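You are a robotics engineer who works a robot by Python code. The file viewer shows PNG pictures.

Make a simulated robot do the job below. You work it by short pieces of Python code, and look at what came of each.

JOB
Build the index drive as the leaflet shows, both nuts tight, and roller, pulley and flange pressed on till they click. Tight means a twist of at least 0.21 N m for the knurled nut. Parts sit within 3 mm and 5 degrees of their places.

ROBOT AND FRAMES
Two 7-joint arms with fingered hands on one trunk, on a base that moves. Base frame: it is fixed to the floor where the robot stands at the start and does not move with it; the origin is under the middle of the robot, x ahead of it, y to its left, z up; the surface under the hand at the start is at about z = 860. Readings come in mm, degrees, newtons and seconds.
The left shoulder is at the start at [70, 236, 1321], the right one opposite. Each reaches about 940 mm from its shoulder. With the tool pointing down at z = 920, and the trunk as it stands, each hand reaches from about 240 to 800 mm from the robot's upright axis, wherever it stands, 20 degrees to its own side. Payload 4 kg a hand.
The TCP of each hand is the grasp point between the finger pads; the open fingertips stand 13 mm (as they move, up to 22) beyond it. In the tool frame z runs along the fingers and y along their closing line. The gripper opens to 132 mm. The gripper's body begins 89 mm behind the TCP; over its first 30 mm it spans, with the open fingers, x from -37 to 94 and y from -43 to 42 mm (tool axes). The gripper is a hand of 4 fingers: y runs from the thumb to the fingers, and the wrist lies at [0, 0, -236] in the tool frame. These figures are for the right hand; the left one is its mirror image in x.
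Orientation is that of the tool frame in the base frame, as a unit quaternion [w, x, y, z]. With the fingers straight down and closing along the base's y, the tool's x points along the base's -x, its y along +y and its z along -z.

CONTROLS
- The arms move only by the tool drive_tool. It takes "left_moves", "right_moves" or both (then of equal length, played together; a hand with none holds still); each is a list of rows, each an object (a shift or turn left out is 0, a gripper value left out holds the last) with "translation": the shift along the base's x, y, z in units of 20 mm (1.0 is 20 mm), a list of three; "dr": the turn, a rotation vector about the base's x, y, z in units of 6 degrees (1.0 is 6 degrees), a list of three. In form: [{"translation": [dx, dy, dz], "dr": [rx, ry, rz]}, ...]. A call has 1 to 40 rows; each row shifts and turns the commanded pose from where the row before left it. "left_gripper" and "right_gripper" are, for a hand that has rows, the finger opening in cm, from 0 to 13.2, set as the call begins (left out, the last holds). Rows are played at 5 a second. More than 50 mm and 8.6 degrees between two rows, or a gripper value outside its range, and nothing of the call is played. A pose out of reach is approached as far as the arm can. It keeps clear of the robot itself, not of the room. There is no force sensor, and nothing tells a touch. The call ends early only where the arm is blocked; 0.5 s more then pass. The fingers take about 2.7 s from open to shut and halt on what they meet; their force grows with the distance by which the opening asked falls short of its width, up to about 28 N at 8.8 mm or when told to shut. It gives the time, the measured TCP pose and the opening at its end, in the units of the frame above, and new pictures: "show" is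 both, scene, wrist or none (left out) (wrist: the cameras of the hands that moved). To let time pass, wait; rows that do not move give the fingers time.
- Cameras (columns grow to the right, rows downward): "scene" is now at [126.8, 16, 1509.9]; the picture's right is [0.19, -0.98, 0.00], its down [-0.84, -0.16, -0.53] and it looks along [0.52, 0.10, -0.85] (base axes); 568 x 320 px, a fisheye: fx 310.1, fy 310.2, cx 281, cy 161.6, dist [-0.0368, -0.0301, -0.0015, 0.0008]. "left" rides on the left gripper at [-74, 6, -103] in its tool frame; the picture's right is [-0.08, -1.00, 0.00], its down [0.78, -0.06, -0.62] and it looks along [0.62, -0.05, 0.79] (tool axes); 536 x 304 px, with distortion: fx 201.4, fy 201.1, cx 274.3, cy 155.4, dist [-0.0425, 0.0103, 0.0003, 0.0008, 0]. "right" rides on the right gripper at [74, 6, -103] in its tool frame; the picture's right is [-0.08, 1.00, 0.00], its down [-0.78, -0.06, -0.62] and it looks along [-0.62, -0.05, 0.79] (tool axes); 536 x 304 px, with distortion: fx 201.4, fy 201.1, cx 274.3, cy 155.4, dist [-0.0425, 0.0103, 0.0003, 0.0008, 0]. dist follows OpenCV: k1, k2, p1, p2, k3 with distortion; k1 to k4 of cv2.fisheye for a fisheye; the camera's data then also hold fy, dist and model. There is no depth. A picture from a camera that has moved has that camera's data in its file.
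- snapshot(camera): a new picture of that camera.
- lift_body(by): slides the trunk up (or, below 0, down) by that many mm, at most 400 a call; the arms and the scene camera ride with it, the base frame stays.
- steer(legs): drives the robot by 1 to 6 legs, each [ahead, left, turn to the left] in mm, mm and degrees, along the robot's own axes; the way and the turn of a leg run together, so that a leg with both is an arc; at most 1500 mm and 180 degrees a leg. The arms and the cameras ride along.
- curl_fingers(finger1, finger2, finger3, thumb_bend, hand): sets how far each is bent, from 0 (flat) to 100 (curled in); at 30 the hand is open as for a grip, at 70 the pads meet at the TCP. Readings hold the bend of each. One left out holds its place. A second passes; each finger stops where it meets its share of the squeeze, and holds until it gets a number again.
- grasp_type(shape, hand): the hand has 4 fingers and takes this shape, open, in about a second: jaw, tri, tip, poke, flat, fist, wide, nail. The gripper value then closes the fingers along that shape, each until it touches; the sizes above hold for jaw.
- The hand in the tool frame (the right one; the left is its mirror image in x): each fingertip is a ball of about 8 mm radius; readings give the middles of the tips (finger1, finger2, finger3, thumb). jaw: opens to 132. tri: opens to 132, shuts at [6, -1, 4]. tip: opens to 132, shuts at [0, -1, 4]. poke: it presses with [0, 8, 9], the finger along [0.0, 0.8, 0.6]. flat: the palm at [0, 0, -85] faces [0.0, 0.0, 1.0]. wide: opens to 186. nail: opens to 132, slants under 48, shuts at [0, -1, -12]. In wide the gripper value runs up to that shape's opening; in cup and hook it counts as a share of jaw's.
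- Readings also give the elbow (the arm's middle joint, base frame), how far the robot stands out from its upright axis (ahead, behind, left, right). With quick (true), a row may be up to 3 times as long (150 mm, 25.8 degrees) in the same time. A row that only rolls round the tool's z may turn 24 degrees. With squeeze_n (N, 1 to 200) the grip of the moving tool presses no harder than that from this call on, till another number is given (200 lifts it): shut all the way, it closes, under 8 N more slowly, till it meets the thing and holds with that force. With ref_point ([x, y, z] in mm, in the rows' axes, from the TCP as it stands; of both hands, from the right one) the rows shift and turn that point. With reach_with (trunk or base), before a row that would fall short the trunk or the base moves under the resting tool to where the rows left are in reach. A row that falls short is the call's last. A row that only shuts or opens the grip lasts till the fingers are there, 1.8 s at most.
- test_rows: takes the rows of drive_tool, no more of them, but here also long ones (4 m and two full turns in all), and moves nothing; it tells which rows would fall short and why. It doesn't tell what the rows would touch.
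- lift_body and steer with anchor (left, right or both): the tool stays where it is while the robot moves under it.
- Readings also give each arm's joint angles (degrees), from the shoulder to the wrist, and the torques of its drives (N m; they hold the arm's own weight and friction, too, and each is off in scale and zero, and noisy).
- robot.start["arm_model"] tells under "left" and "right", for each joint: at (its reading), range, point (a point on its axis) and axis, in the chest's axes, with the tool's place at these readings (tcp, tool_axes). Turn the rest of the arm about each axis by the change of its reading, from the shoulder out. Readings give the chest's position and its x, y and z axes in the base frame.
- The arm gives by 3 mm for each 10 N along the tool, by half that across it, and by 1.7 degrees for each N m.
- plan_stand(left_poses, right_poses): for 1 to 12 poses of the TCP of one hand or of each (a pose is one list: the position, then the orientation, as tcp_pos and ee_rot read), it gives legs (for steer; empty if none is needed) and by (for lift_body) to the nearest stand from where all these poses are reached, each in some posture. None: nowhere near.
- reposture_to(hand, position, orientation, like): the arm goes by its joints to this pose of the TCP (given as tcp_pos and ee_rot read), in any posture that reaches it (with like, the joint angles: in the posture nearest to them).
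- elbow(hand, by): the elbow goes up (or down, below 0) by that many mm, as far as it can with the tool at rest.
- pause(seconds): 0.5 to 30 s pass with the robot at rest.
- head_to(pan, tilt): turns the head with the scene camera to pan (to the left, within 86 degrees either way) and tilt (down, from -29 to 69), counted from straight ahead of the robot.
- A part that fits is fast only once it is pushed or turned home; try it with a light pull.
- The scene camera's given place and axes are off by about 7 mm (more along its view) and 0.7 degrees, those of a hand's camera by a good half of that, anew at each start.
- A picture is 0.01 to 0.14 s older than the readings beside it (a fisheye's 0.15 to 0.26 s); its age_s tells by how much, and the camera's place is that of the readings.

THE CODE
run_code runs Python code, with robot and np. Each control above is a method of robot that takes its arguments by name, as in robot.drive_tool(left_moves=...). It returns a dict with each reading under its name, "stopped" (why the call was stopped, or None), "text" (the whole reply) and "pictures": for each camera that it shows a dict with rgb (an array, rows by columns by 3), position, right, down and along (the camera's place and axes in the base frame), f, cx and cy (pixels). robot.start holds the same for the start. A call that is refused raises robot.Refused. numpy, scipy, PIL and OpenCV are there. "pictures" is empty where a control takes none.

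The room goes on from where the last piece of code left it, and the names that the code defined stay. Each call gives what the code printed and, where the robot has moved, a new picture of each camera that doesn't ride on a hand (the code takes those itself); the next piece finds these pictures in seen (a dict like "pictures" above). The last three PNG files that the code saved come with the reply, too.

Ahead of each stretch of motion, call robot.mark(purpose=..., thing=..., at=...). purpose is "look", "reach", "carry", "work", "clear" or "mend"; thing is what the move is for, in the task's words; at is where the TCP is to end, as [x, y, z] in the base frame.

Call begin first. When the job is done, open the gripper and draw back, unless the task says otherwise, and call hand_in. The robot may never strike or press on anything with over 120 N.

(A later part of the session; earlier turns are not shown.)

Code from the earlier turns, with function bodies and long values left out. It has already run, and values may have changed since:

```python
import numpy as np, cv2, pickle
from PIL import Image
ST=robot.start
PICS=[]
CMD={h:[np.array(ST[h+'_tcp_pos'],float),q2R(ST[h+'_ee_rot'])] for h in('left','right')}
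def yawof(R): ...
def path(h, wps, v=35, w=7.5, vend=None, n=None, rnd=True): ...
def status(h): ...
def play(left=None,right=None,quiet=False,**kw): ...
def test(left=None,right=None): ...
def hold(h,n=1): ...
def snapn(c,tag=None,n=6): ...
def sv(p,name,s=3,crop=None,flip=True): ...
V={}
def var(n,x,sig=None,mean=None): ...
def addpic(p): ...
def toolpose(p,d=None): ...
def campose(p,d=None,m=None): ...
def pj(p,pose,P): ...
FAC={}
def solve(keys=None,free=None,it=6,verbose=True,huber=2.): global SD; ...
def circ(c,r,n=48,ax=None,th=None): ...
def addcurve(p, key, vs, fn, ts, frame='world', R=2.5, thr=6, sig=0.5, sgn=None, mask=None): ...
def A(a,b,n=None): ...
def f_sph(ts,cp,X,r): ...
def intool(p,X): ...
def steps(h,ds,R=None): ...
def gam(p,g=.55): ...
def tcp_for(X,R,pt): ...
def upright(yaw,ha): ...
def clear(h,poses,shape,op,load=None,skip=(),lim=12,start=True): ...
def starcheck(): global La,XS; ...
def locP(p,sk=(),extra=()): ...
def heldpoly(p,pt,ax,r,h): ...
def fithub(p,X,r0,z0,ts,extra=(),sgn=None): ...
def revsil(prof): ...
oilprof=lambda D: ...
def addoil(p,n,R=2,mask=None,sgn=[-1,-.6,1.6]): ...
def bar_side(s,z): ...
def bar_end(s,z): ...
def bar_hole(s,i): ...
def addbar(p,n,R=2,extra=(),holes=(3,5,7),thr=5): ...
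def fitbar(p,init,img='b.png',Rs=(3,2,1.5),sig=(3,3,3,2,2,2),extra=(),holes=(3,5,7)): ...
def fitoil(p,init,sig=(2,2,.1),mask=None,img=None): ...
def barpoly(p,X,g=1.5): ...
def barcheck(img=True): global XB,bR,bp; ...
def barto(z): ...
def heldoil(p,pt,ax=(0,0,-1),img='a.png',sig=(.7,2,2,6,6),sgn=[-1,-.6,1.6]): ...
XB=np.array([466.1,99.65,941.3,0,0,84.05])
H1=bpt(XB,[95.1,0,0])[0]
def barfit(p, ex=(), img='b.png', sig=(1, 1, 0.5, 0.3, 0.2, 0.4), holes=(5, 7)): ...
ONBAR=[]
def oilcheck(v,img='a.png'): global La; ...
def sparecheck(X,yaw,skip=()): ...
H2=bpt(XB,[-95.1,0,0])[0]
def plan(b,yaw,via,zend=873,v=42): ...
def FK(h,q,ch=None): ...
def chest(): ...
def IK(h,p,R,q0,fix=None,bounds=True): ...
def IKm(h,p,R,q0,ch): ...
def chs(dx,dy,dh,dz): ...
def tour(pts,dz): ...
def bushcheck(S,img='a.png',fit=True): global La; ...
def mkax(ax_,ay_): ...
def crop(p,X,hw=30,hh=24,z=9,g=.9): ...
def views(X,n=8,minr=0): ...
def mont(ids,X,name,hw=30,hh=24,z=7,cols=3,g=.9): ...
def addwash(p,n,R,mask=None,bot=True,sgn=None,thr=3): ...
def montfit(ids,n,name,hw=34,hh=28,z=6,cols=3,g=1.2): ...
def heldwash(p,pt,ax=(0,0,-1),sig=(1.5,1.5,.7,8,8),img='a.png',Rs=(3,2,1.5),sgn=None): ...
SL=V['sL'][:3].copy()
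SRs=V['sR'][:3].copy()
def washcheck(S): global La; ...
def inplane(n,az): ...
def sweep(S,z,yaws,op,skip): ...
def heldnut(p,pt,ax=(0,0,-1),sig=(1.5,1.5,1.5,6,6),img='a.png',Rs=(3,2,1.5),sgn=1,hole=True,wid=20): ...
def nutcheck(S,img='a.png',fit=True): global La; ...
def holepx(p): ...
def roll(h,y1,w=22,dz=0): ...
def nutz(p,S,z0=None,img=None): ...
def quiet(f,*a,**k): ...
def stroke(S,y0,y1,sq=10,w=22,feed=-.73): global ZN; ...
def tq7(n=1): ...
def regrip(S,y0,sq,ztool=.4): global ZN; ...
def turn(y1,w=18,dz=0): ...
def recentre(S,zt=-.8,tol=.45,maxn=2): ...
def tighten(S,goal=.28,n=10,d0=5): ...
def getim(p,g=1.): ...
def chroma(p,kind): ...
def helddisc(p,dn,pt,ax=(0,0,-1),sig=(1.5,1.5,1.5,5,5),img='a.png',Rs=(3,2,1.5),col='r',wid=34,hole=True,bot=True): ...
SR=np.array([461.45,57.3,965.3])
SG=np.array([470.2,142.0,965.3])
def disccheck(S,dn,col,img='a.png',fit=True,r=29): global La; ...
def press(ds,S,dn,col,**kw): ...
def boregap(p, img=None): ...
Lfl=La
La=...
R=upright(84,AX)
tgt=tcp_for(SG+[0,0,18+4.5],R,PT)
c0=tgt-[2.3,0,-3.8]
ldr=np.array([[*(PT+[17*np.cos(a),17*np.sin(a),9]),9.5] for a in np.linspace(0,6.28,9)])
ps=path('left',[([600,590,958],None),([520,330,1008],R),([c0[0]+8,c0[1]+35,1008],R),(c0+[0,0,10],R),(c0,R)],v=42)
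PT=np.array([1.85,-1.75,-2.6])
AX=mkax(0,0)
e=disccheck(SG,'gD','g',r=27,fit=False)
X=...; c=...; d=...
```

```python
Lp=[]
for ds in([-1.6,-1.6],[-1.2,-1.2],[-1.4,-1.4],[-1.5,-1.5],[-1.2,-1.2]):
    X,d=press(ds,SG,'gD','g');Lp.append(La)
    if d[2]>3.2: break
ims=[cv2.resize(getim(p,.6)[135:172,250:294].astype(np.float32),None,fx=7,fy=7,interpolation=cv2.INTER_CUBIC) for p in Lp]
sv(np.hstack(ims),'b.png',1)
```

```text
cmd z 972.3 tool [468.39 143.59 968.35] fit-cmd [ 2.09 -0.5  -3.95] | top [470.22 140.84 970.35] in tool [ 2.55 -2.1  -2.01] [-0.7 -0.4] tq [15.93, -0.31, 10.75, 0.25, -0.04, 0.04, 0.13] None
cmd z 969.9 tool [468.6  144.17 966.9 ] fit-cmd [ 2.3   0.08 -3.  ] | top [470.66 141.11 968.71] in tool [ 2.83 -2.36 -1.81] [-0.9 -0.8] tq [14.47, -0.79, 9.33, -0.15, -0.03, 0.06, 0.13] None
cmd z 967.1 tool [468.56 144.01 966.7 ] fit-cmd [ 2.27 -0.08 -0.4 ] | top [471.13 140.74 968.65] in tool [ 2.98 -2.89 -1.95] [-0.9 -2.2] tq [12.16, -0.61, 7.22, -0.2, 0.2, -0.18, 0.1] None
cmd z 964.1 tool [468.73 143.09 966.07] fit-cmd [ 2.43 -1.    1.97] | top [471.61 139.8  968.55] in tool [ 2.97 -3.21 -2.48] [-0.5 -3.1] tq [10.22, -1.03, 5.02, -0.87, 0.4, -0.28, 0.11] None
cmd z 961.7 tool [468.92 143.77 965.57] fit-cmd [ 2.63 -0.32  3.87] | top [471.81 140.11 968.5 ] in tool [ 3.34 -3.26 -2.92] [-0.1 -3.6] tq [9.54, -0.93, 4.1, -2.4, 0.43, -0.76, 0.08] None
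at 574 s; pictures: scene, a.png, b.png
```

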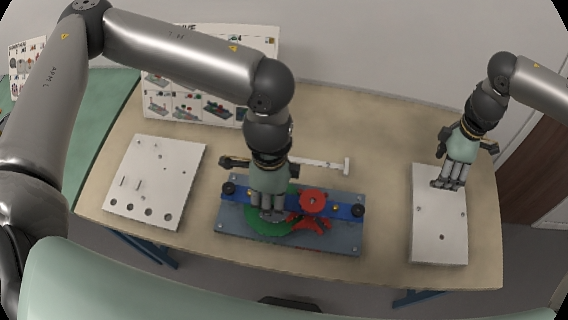

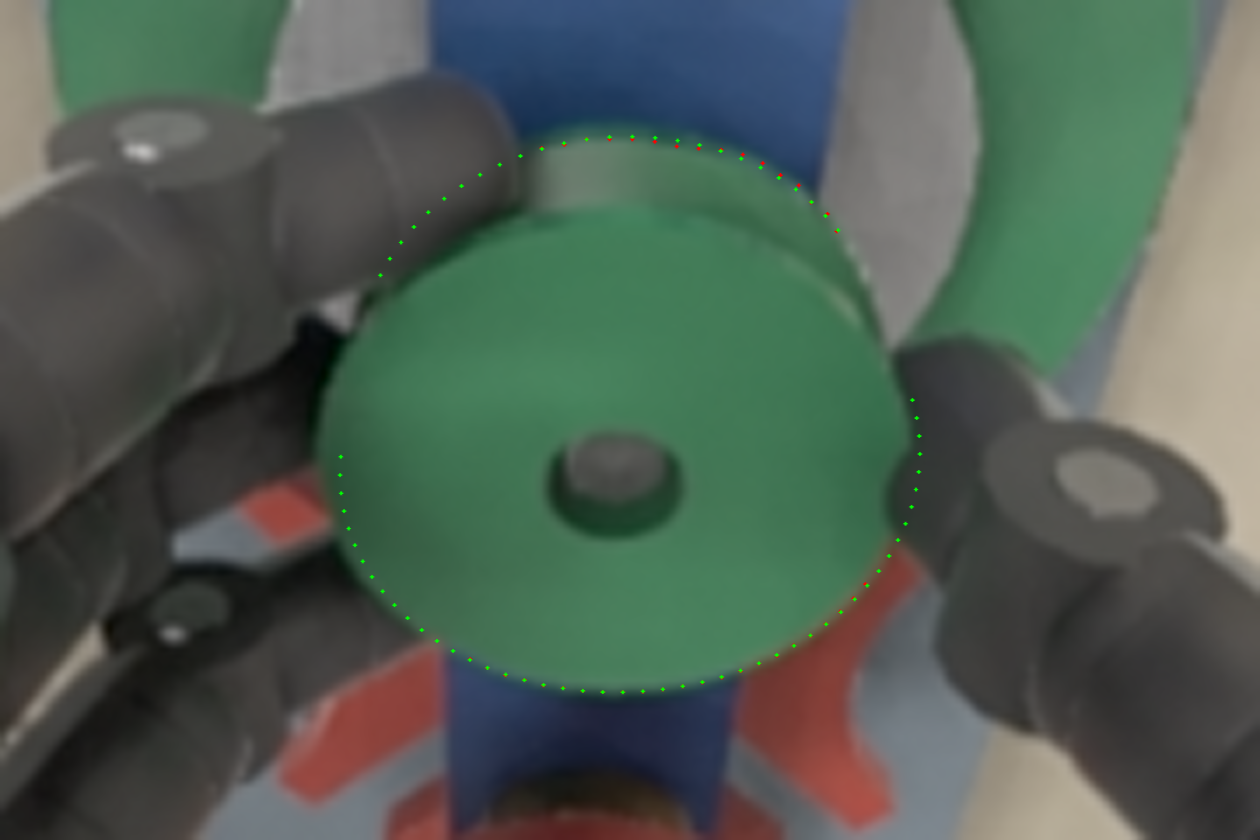

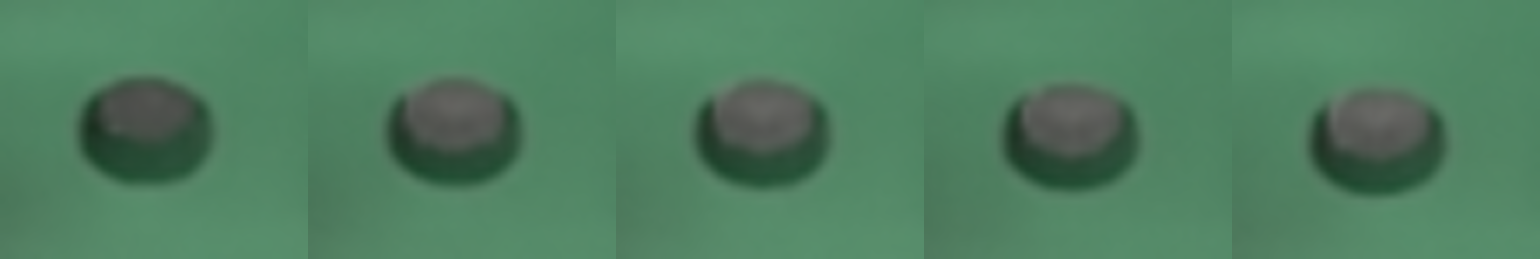

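```python
Lq=[La]
X,d=press([3.5,3.5,2.3],SG,'gD','g');Lq.append(La)
for k in range(3):
    X,d=press([1.,1.],SG,'gD','g');Lq.append(La)
    if ST['left_joint torques'][0]>17.9 or d[2]<-7.2 or toolpose(La)[0][2]>971: break
ims=[cv2.resize(getim(p,.6)[135:172,250:294].astype(np.float32),None,fx=7,fy=7,interpolation=cv2.INTER_CUBIC) for p in Lq]
sv(np.hstack(ims),'b.png',1)
```

```text
cmd z 971.0 tool [468.88 143.85 966.41] fit-cmd [ 2.59 -0.25 -4.6 ] | top [471.36 140.78 968.63] in tool [ 2.79 -2.78 -2.23] [-1.2 -2.3] tq [15.3, 0.28, 10.14, 0.26, -0.08, -0.06, 0.14] None
cmd z 973.0 tool [468.86 144.04 966.72] fit-cmd [ 2.57 -0.05 -6.29] | top [471.23 140.73 968.49] in tool [ 3.04 -2.69 -1.78] [-1.  -2.1] tq [16.72, 0.49, 11.71, 0.63, -0.32, 0.09, 0.15] None
cmd z 975.0 tool [468.7  144.66 967.19] fit-cmd [ 2.4   0.57 -7.81] | top [471.08 141.39 968.91] in tool [ 3.01 -2.71 -1.73] [-0.2 -2.3] tq [17.86, 0.71, 12.82, 0.83, -0.27, -0.05, 0.16] None
at 576 s; pictures: scene, a.png, b.png
```

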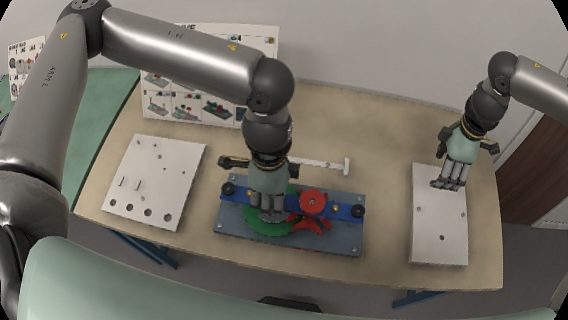

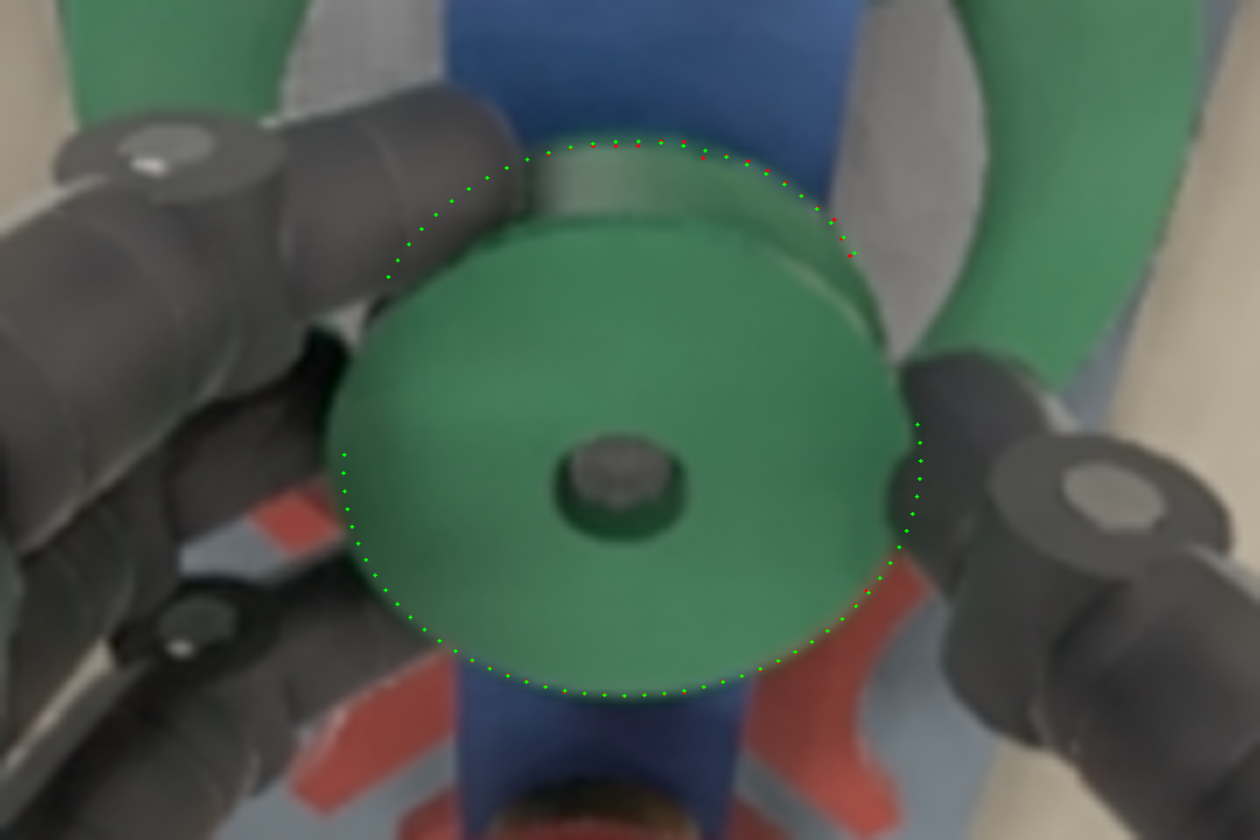

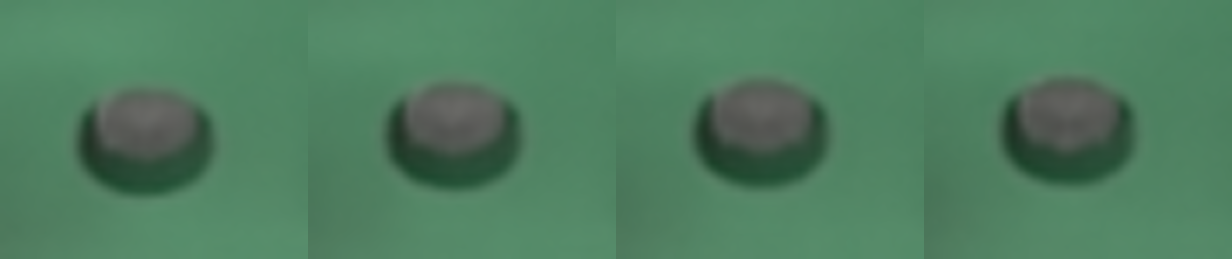

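```python
play(left=steps('left',[-2.3,-2]),quiet=True)
robot.mark(purpose='clear',thing='green pulley',at=[480.,340.,1050.])
play(left=hold('left',1),left_gripper=7.5,quiet=True)
quiet(disccheck,SG,'gD','g',fit=False,r=27);pt,ax=helddisc(La,'gD',intool(La,np.r_[SG[:2],968.8]),col='g',wid=50,img=None);Lpu=La
p0=CMD['left'][0].copy()
ps=steps('left',[4,10,16]);CMD['left'][0]=ps[-1][0].copy();ps+=path('left',[(p0+[2,30,62],None),([480,340,1050],None)],v=42);CMD['left'][0]=p0
if test(left=ps): play(left=ps)
La=snapn('left','final');addpic(La);sv(gam(La,.75),'a.png',2.8)
Sc=snapn('scene','final');sv(gam(Sc,.8),'b.png',8,(200,160,385,270));sv(gam(Sc,.8),'c.png',2.5)
```

```text
solve: N 5 M 96 rms 0.54 it 5
top in tool [ 2.   -1.66 -3.5 ] axis tool deg [-0.83  0.47] | world [470.22 141.65 969.61  -0.08   0.99] sd [0.08 0.15 0.2  0.43 0.4 ]
every row is in reach
left t 581.3 meas [ 482.8  339.4 1045.5] d [ 2.8 -0.6 -4.5] dR [-0.07  0.12 -0.24] yaw 83.8 grip 76.0 q [ 111.   60. -118.  131.  -76.    2.  -22.] tq [11.19, -5.49, 9.95, -1.5, -0.12, 0.0, 0.14]
at 581 s; pictures: scene, a.png, b.png, c.png
```

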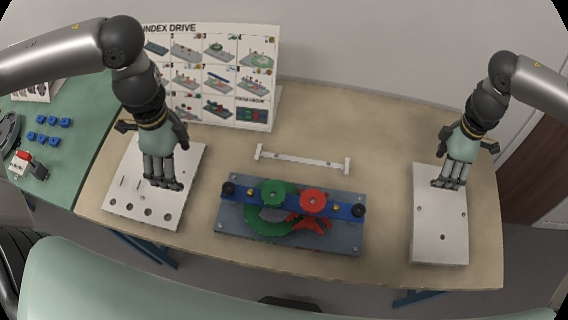

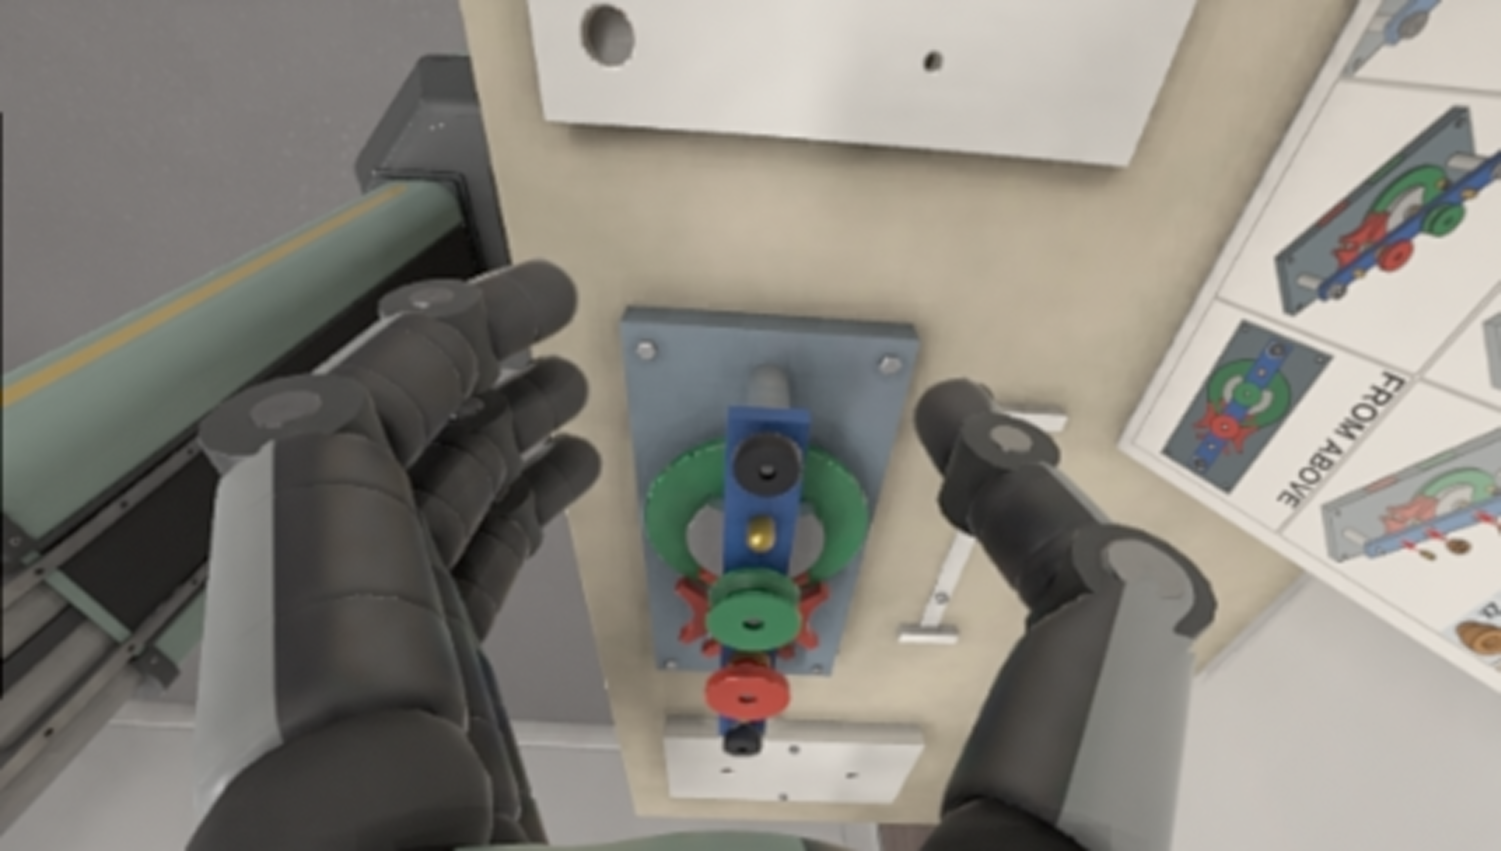

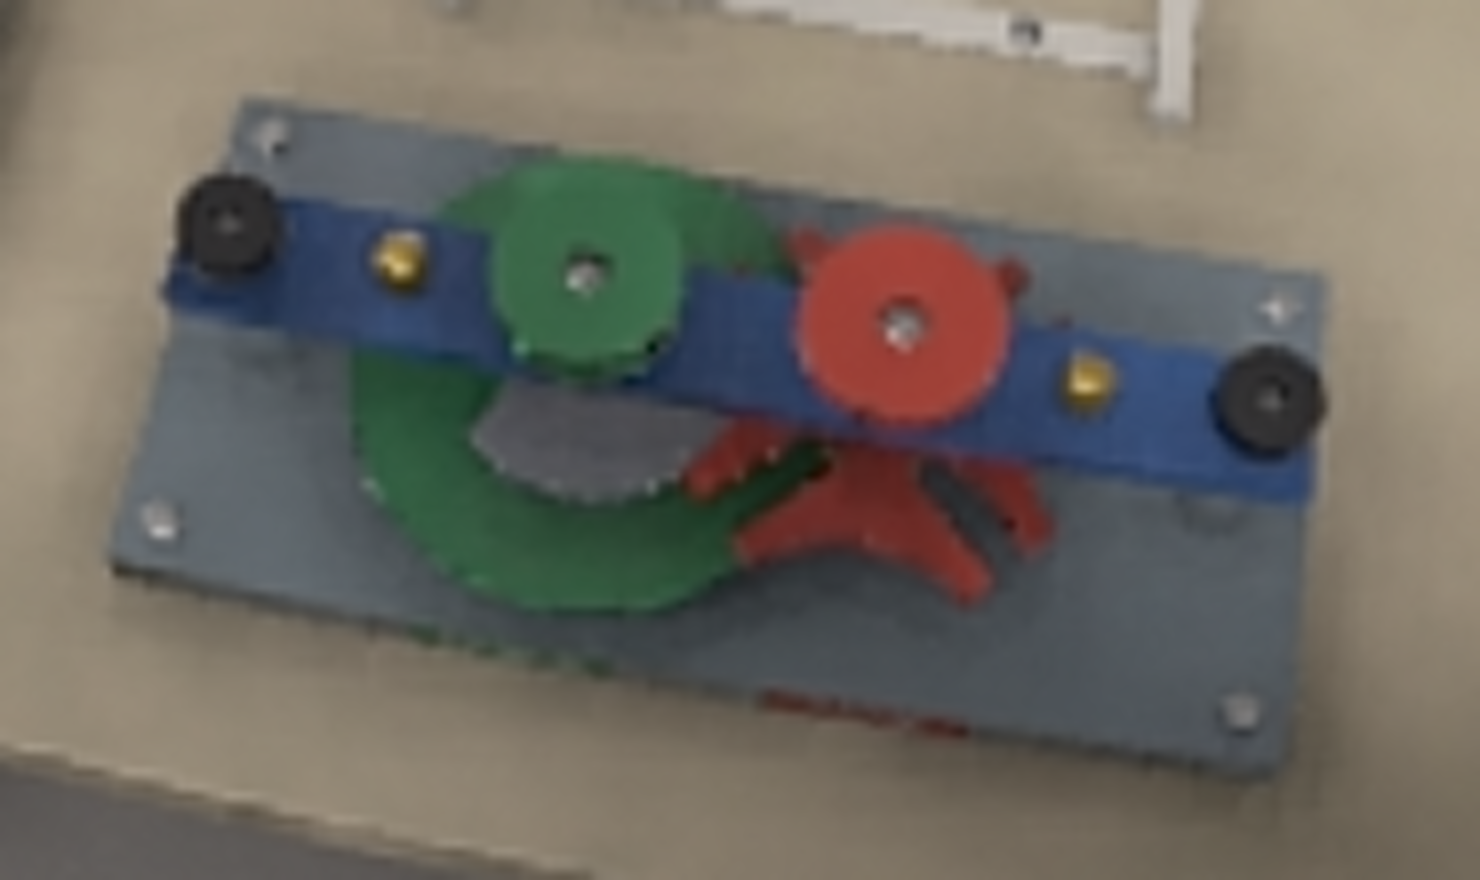

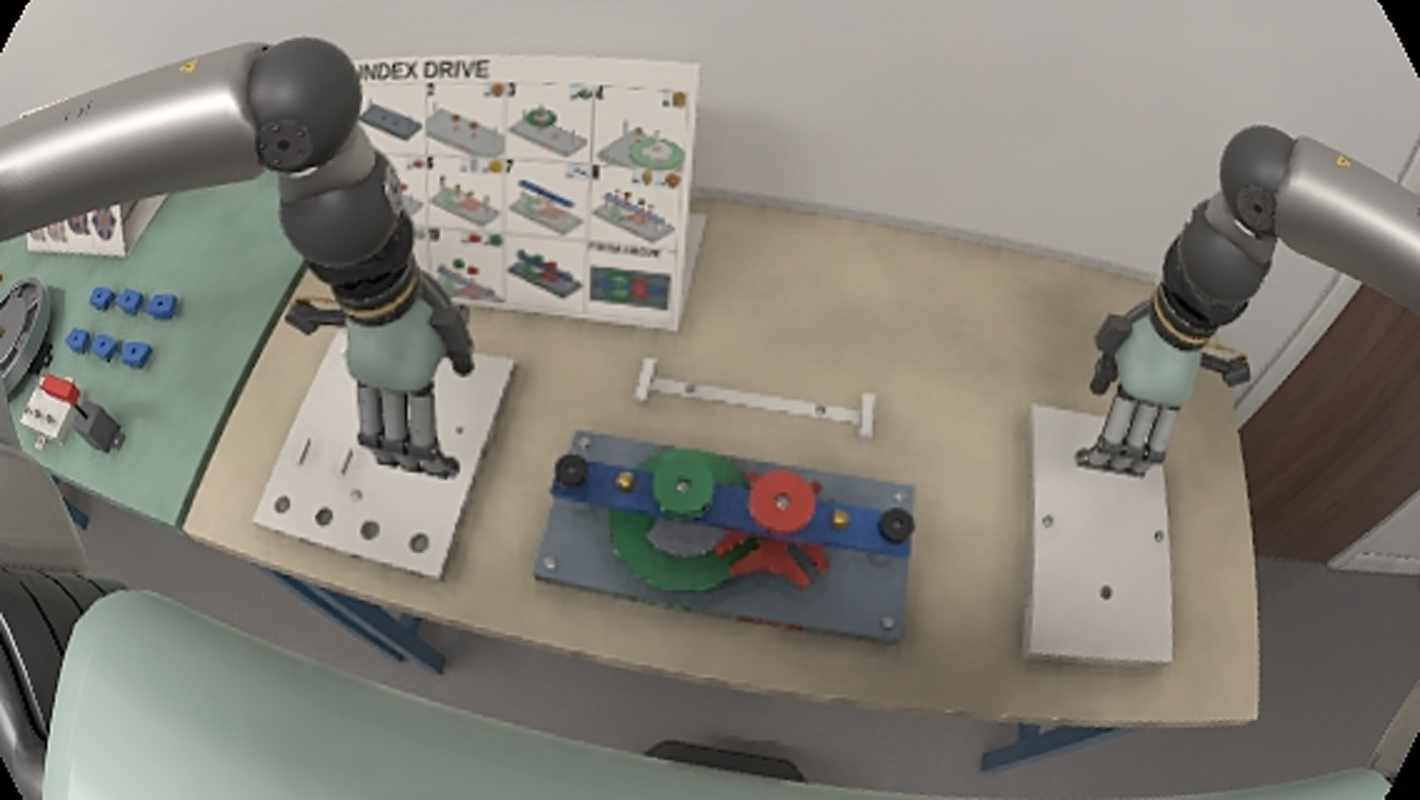

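```python
Lf=La;locP(Lf,extra=[barpoly(Lf,XB)]+[fn(Lf) for fn in ONBAR])
def ov(p,items,box,z):
    im=np.ascontiguousarray(np.clip(cv2.resize(getim(p,.7)[box[1]:box[3],box[0]:box[2]].astype(np.float32),None,fx=z,fy=z,interpolation=cv2.INTER_CUBIC),0,255).astype(np.uint8));po=campose(p)
    for P in items:
        for q in pj(p,po,P): cv2.circle(im,tuple(np.round((q-box[:2]+.5)*z-.5).astype(int).tolist()),1,(0,255,255),-1)
    return im
def its(p):
    cp=campose(p)[0];o=[]
    for H in(H1,H2): o+=[f_sph(A(0,360,24),cp,np.r_[H[:2],950.5],[7.])]
    o+=[circ(np.r_[S[:2],958.4],15,th=A(0,360,30)) for S in(SL,SRs)]+[circ(np.r_[SG[:2],969.4],25.9,th=A(0,360,40)),circ(np.r_[SR[:2],969.4],27.75,th=A(0,360,40))]
    return o
a=ov(Lf,its(Lf),np.array([220,120,330,280]),6);b=ov(Lfl,its(Lfl),np.array([210,95,320,255]),6);c=ov(Lpu,its(Lpu),np.array([215,20,325,180]),6)
Image.fromarray(np.hstack([a,b,c])).save('a.png');status('left');status('right')
```

```text
solve: N 6 M 79 rms 0.38 it 3
tool [ 482.01  339.84 1045.7 ] fit-cmd [ 2.01 -0.16 -4.3 ] [-0.15  0.08 -0.24] sd [0.36 0.25 0.46 0.06 0.08 0.06] d [-0.26  0.23 -0.05 -0.01  0.01 -0.02]
left t 581.3 meas [ 482.8  339.4 1045.5] d [ 2.8 -0.6 -4.5] dR [-0.07  0.12 -0.24] yaw 83.8 grip 76.0 q [ 111.   60. -118.  131.  -76.    2.  -22.] tq [11.19, -5.49, 9.95, -1.5, -0.12, 0.0, 0.14]
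right t 581.3 meas [ 540.4 -239.1 1009.9] d [ 0.4  0.9 -0.1] dR [ 0.17 -0.05  0.1 ] yaw 83.8 grip 63.4 q [ 110.   46. -128.  105.  -64.    9.  -33.] tq [16.33, -2.47, 7.65, -2.44, 0.26, -0.3, 0.05]
at 581 s; pictures: a.png
```

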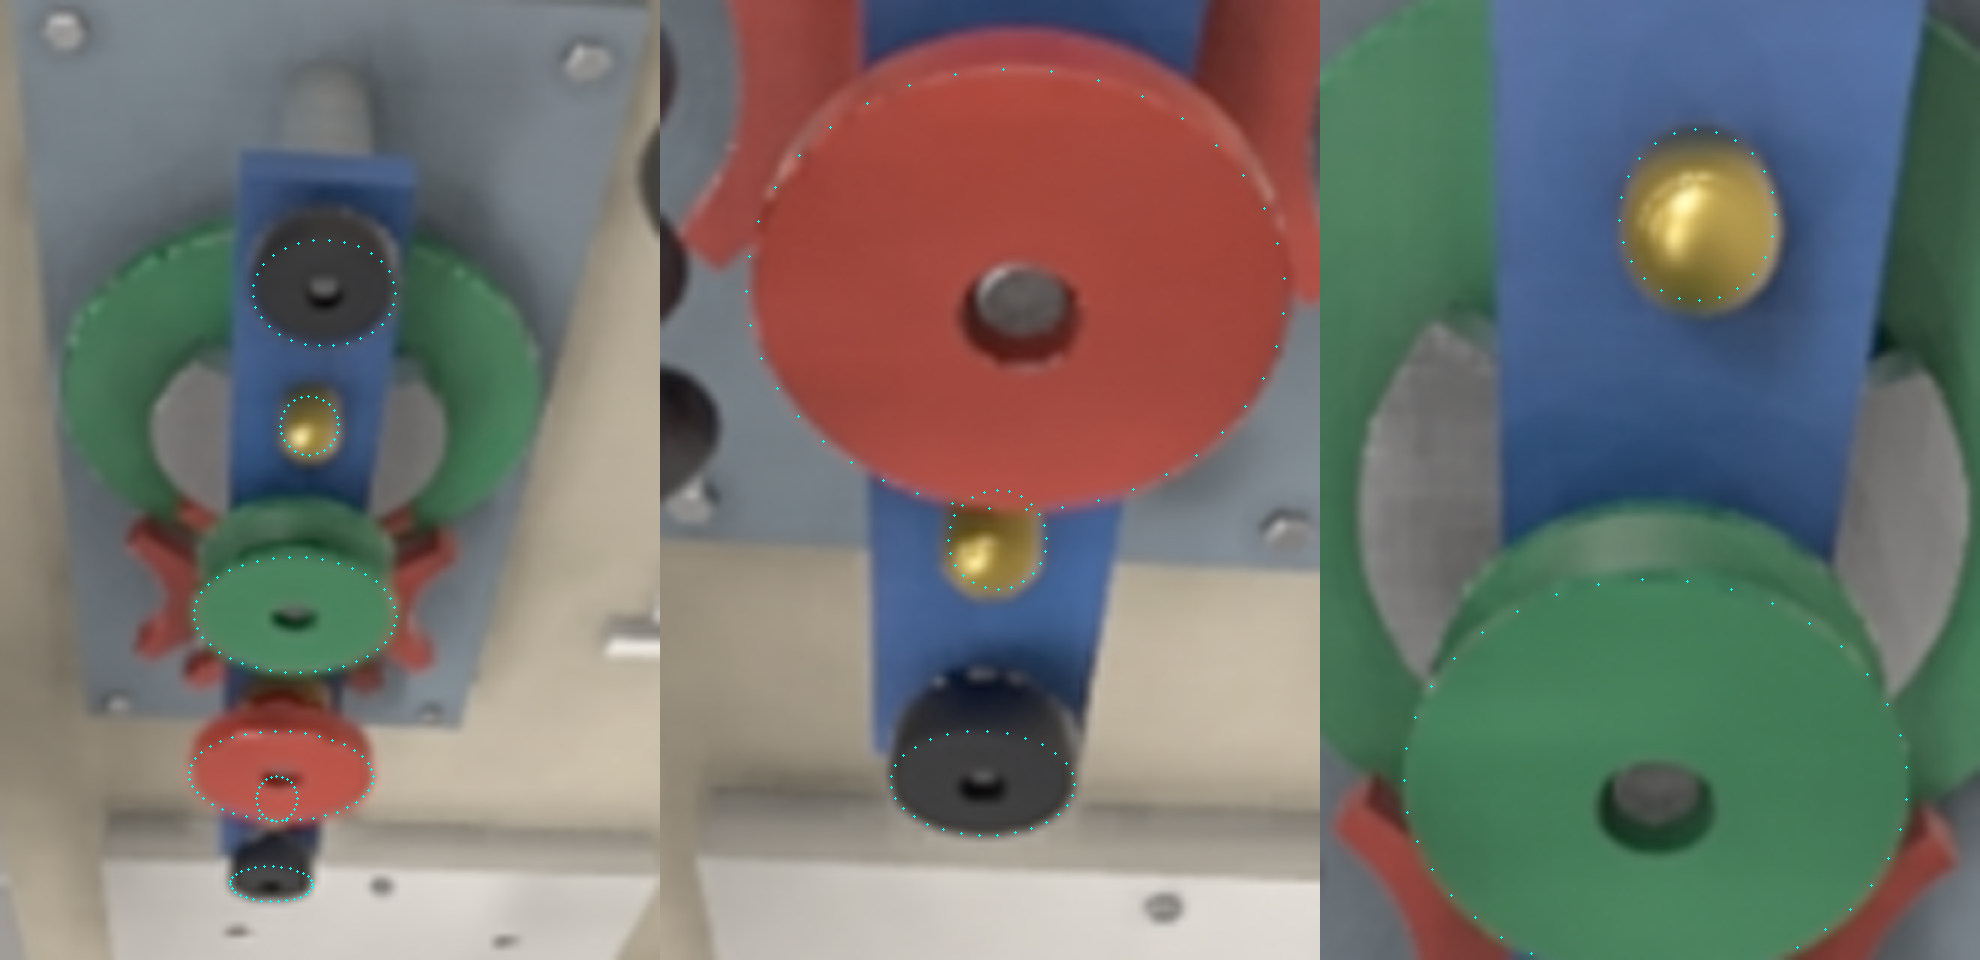

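```python
vis=[p for p in PICS if p['cam']=='left' and 'd%d'%p['id'] in V and p['id']>147]
def oilfit(H,ps,nm):
    var(nm,[H[0],H[1],942.,0,0],[.4,.4,3,1,1])
    for R_ in(3,2,1.5):
        for p in ps: addcurve(p,'c:'+nm+':sil',[nm,'oilD'],revsil(oilprof),A(0,360,36),R=R_,sgn=[-1,-.6,1.6],thr=4)
        solve([k for k in FAC if nm in FAC[k][0]],free={nm},verbose=False)
    print(nm,[p['id'] for p in ps],V[nm],SD[nm])
late=lambda H,y0,y1,n:[p for p in vis if y0<yawof(p['R'])<y1 and np.linalg.norm(p['tcp'][:2]-H[:2])<62][-n:]
oilfit(H1,[Lf,Lpu],'oLlate');oilfit(H1,[PICS[157]]+[p for p in vis if p.get('tag')=='wAstud'],'oLearly')
oilfit(H2,[p for p in vis if abs(yawof(p['R'])+122)<4 and p['tcp'][1]<0 and p['tcp'][2]<961][-2:]+[p for p in vis if abs(yawof(p['R'])-27)<4 and p['tcp'][1]<0][-1:],'oRlate')
oilfit(H2,[Lfl],'oRlast')
```

```text
oLlate [285, 284] [476.11 193.7  942.9    0.21  -0.81] [0.09 0.11 0.43 0.6  0.7 ]
oLearly [157, 167] [476.3  194.68 943.23   0.48   0.03] [0.09 0.1  0.21 0.61 0.65]
oRlate [226, 228, 229] [455.57   5.18 943.41  -0.18  -0.52] [0.09 0.1  0.1  0.68 0.65]
oRlast [268] [455.78   5.06 943.08  -0.43   0.01] [0.21 0.4  0.43 0.93 1.  ]
at 581 s; pictures: none, as the robot has not moved
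```

Request:
hand_in()

```text
Handed in.
```

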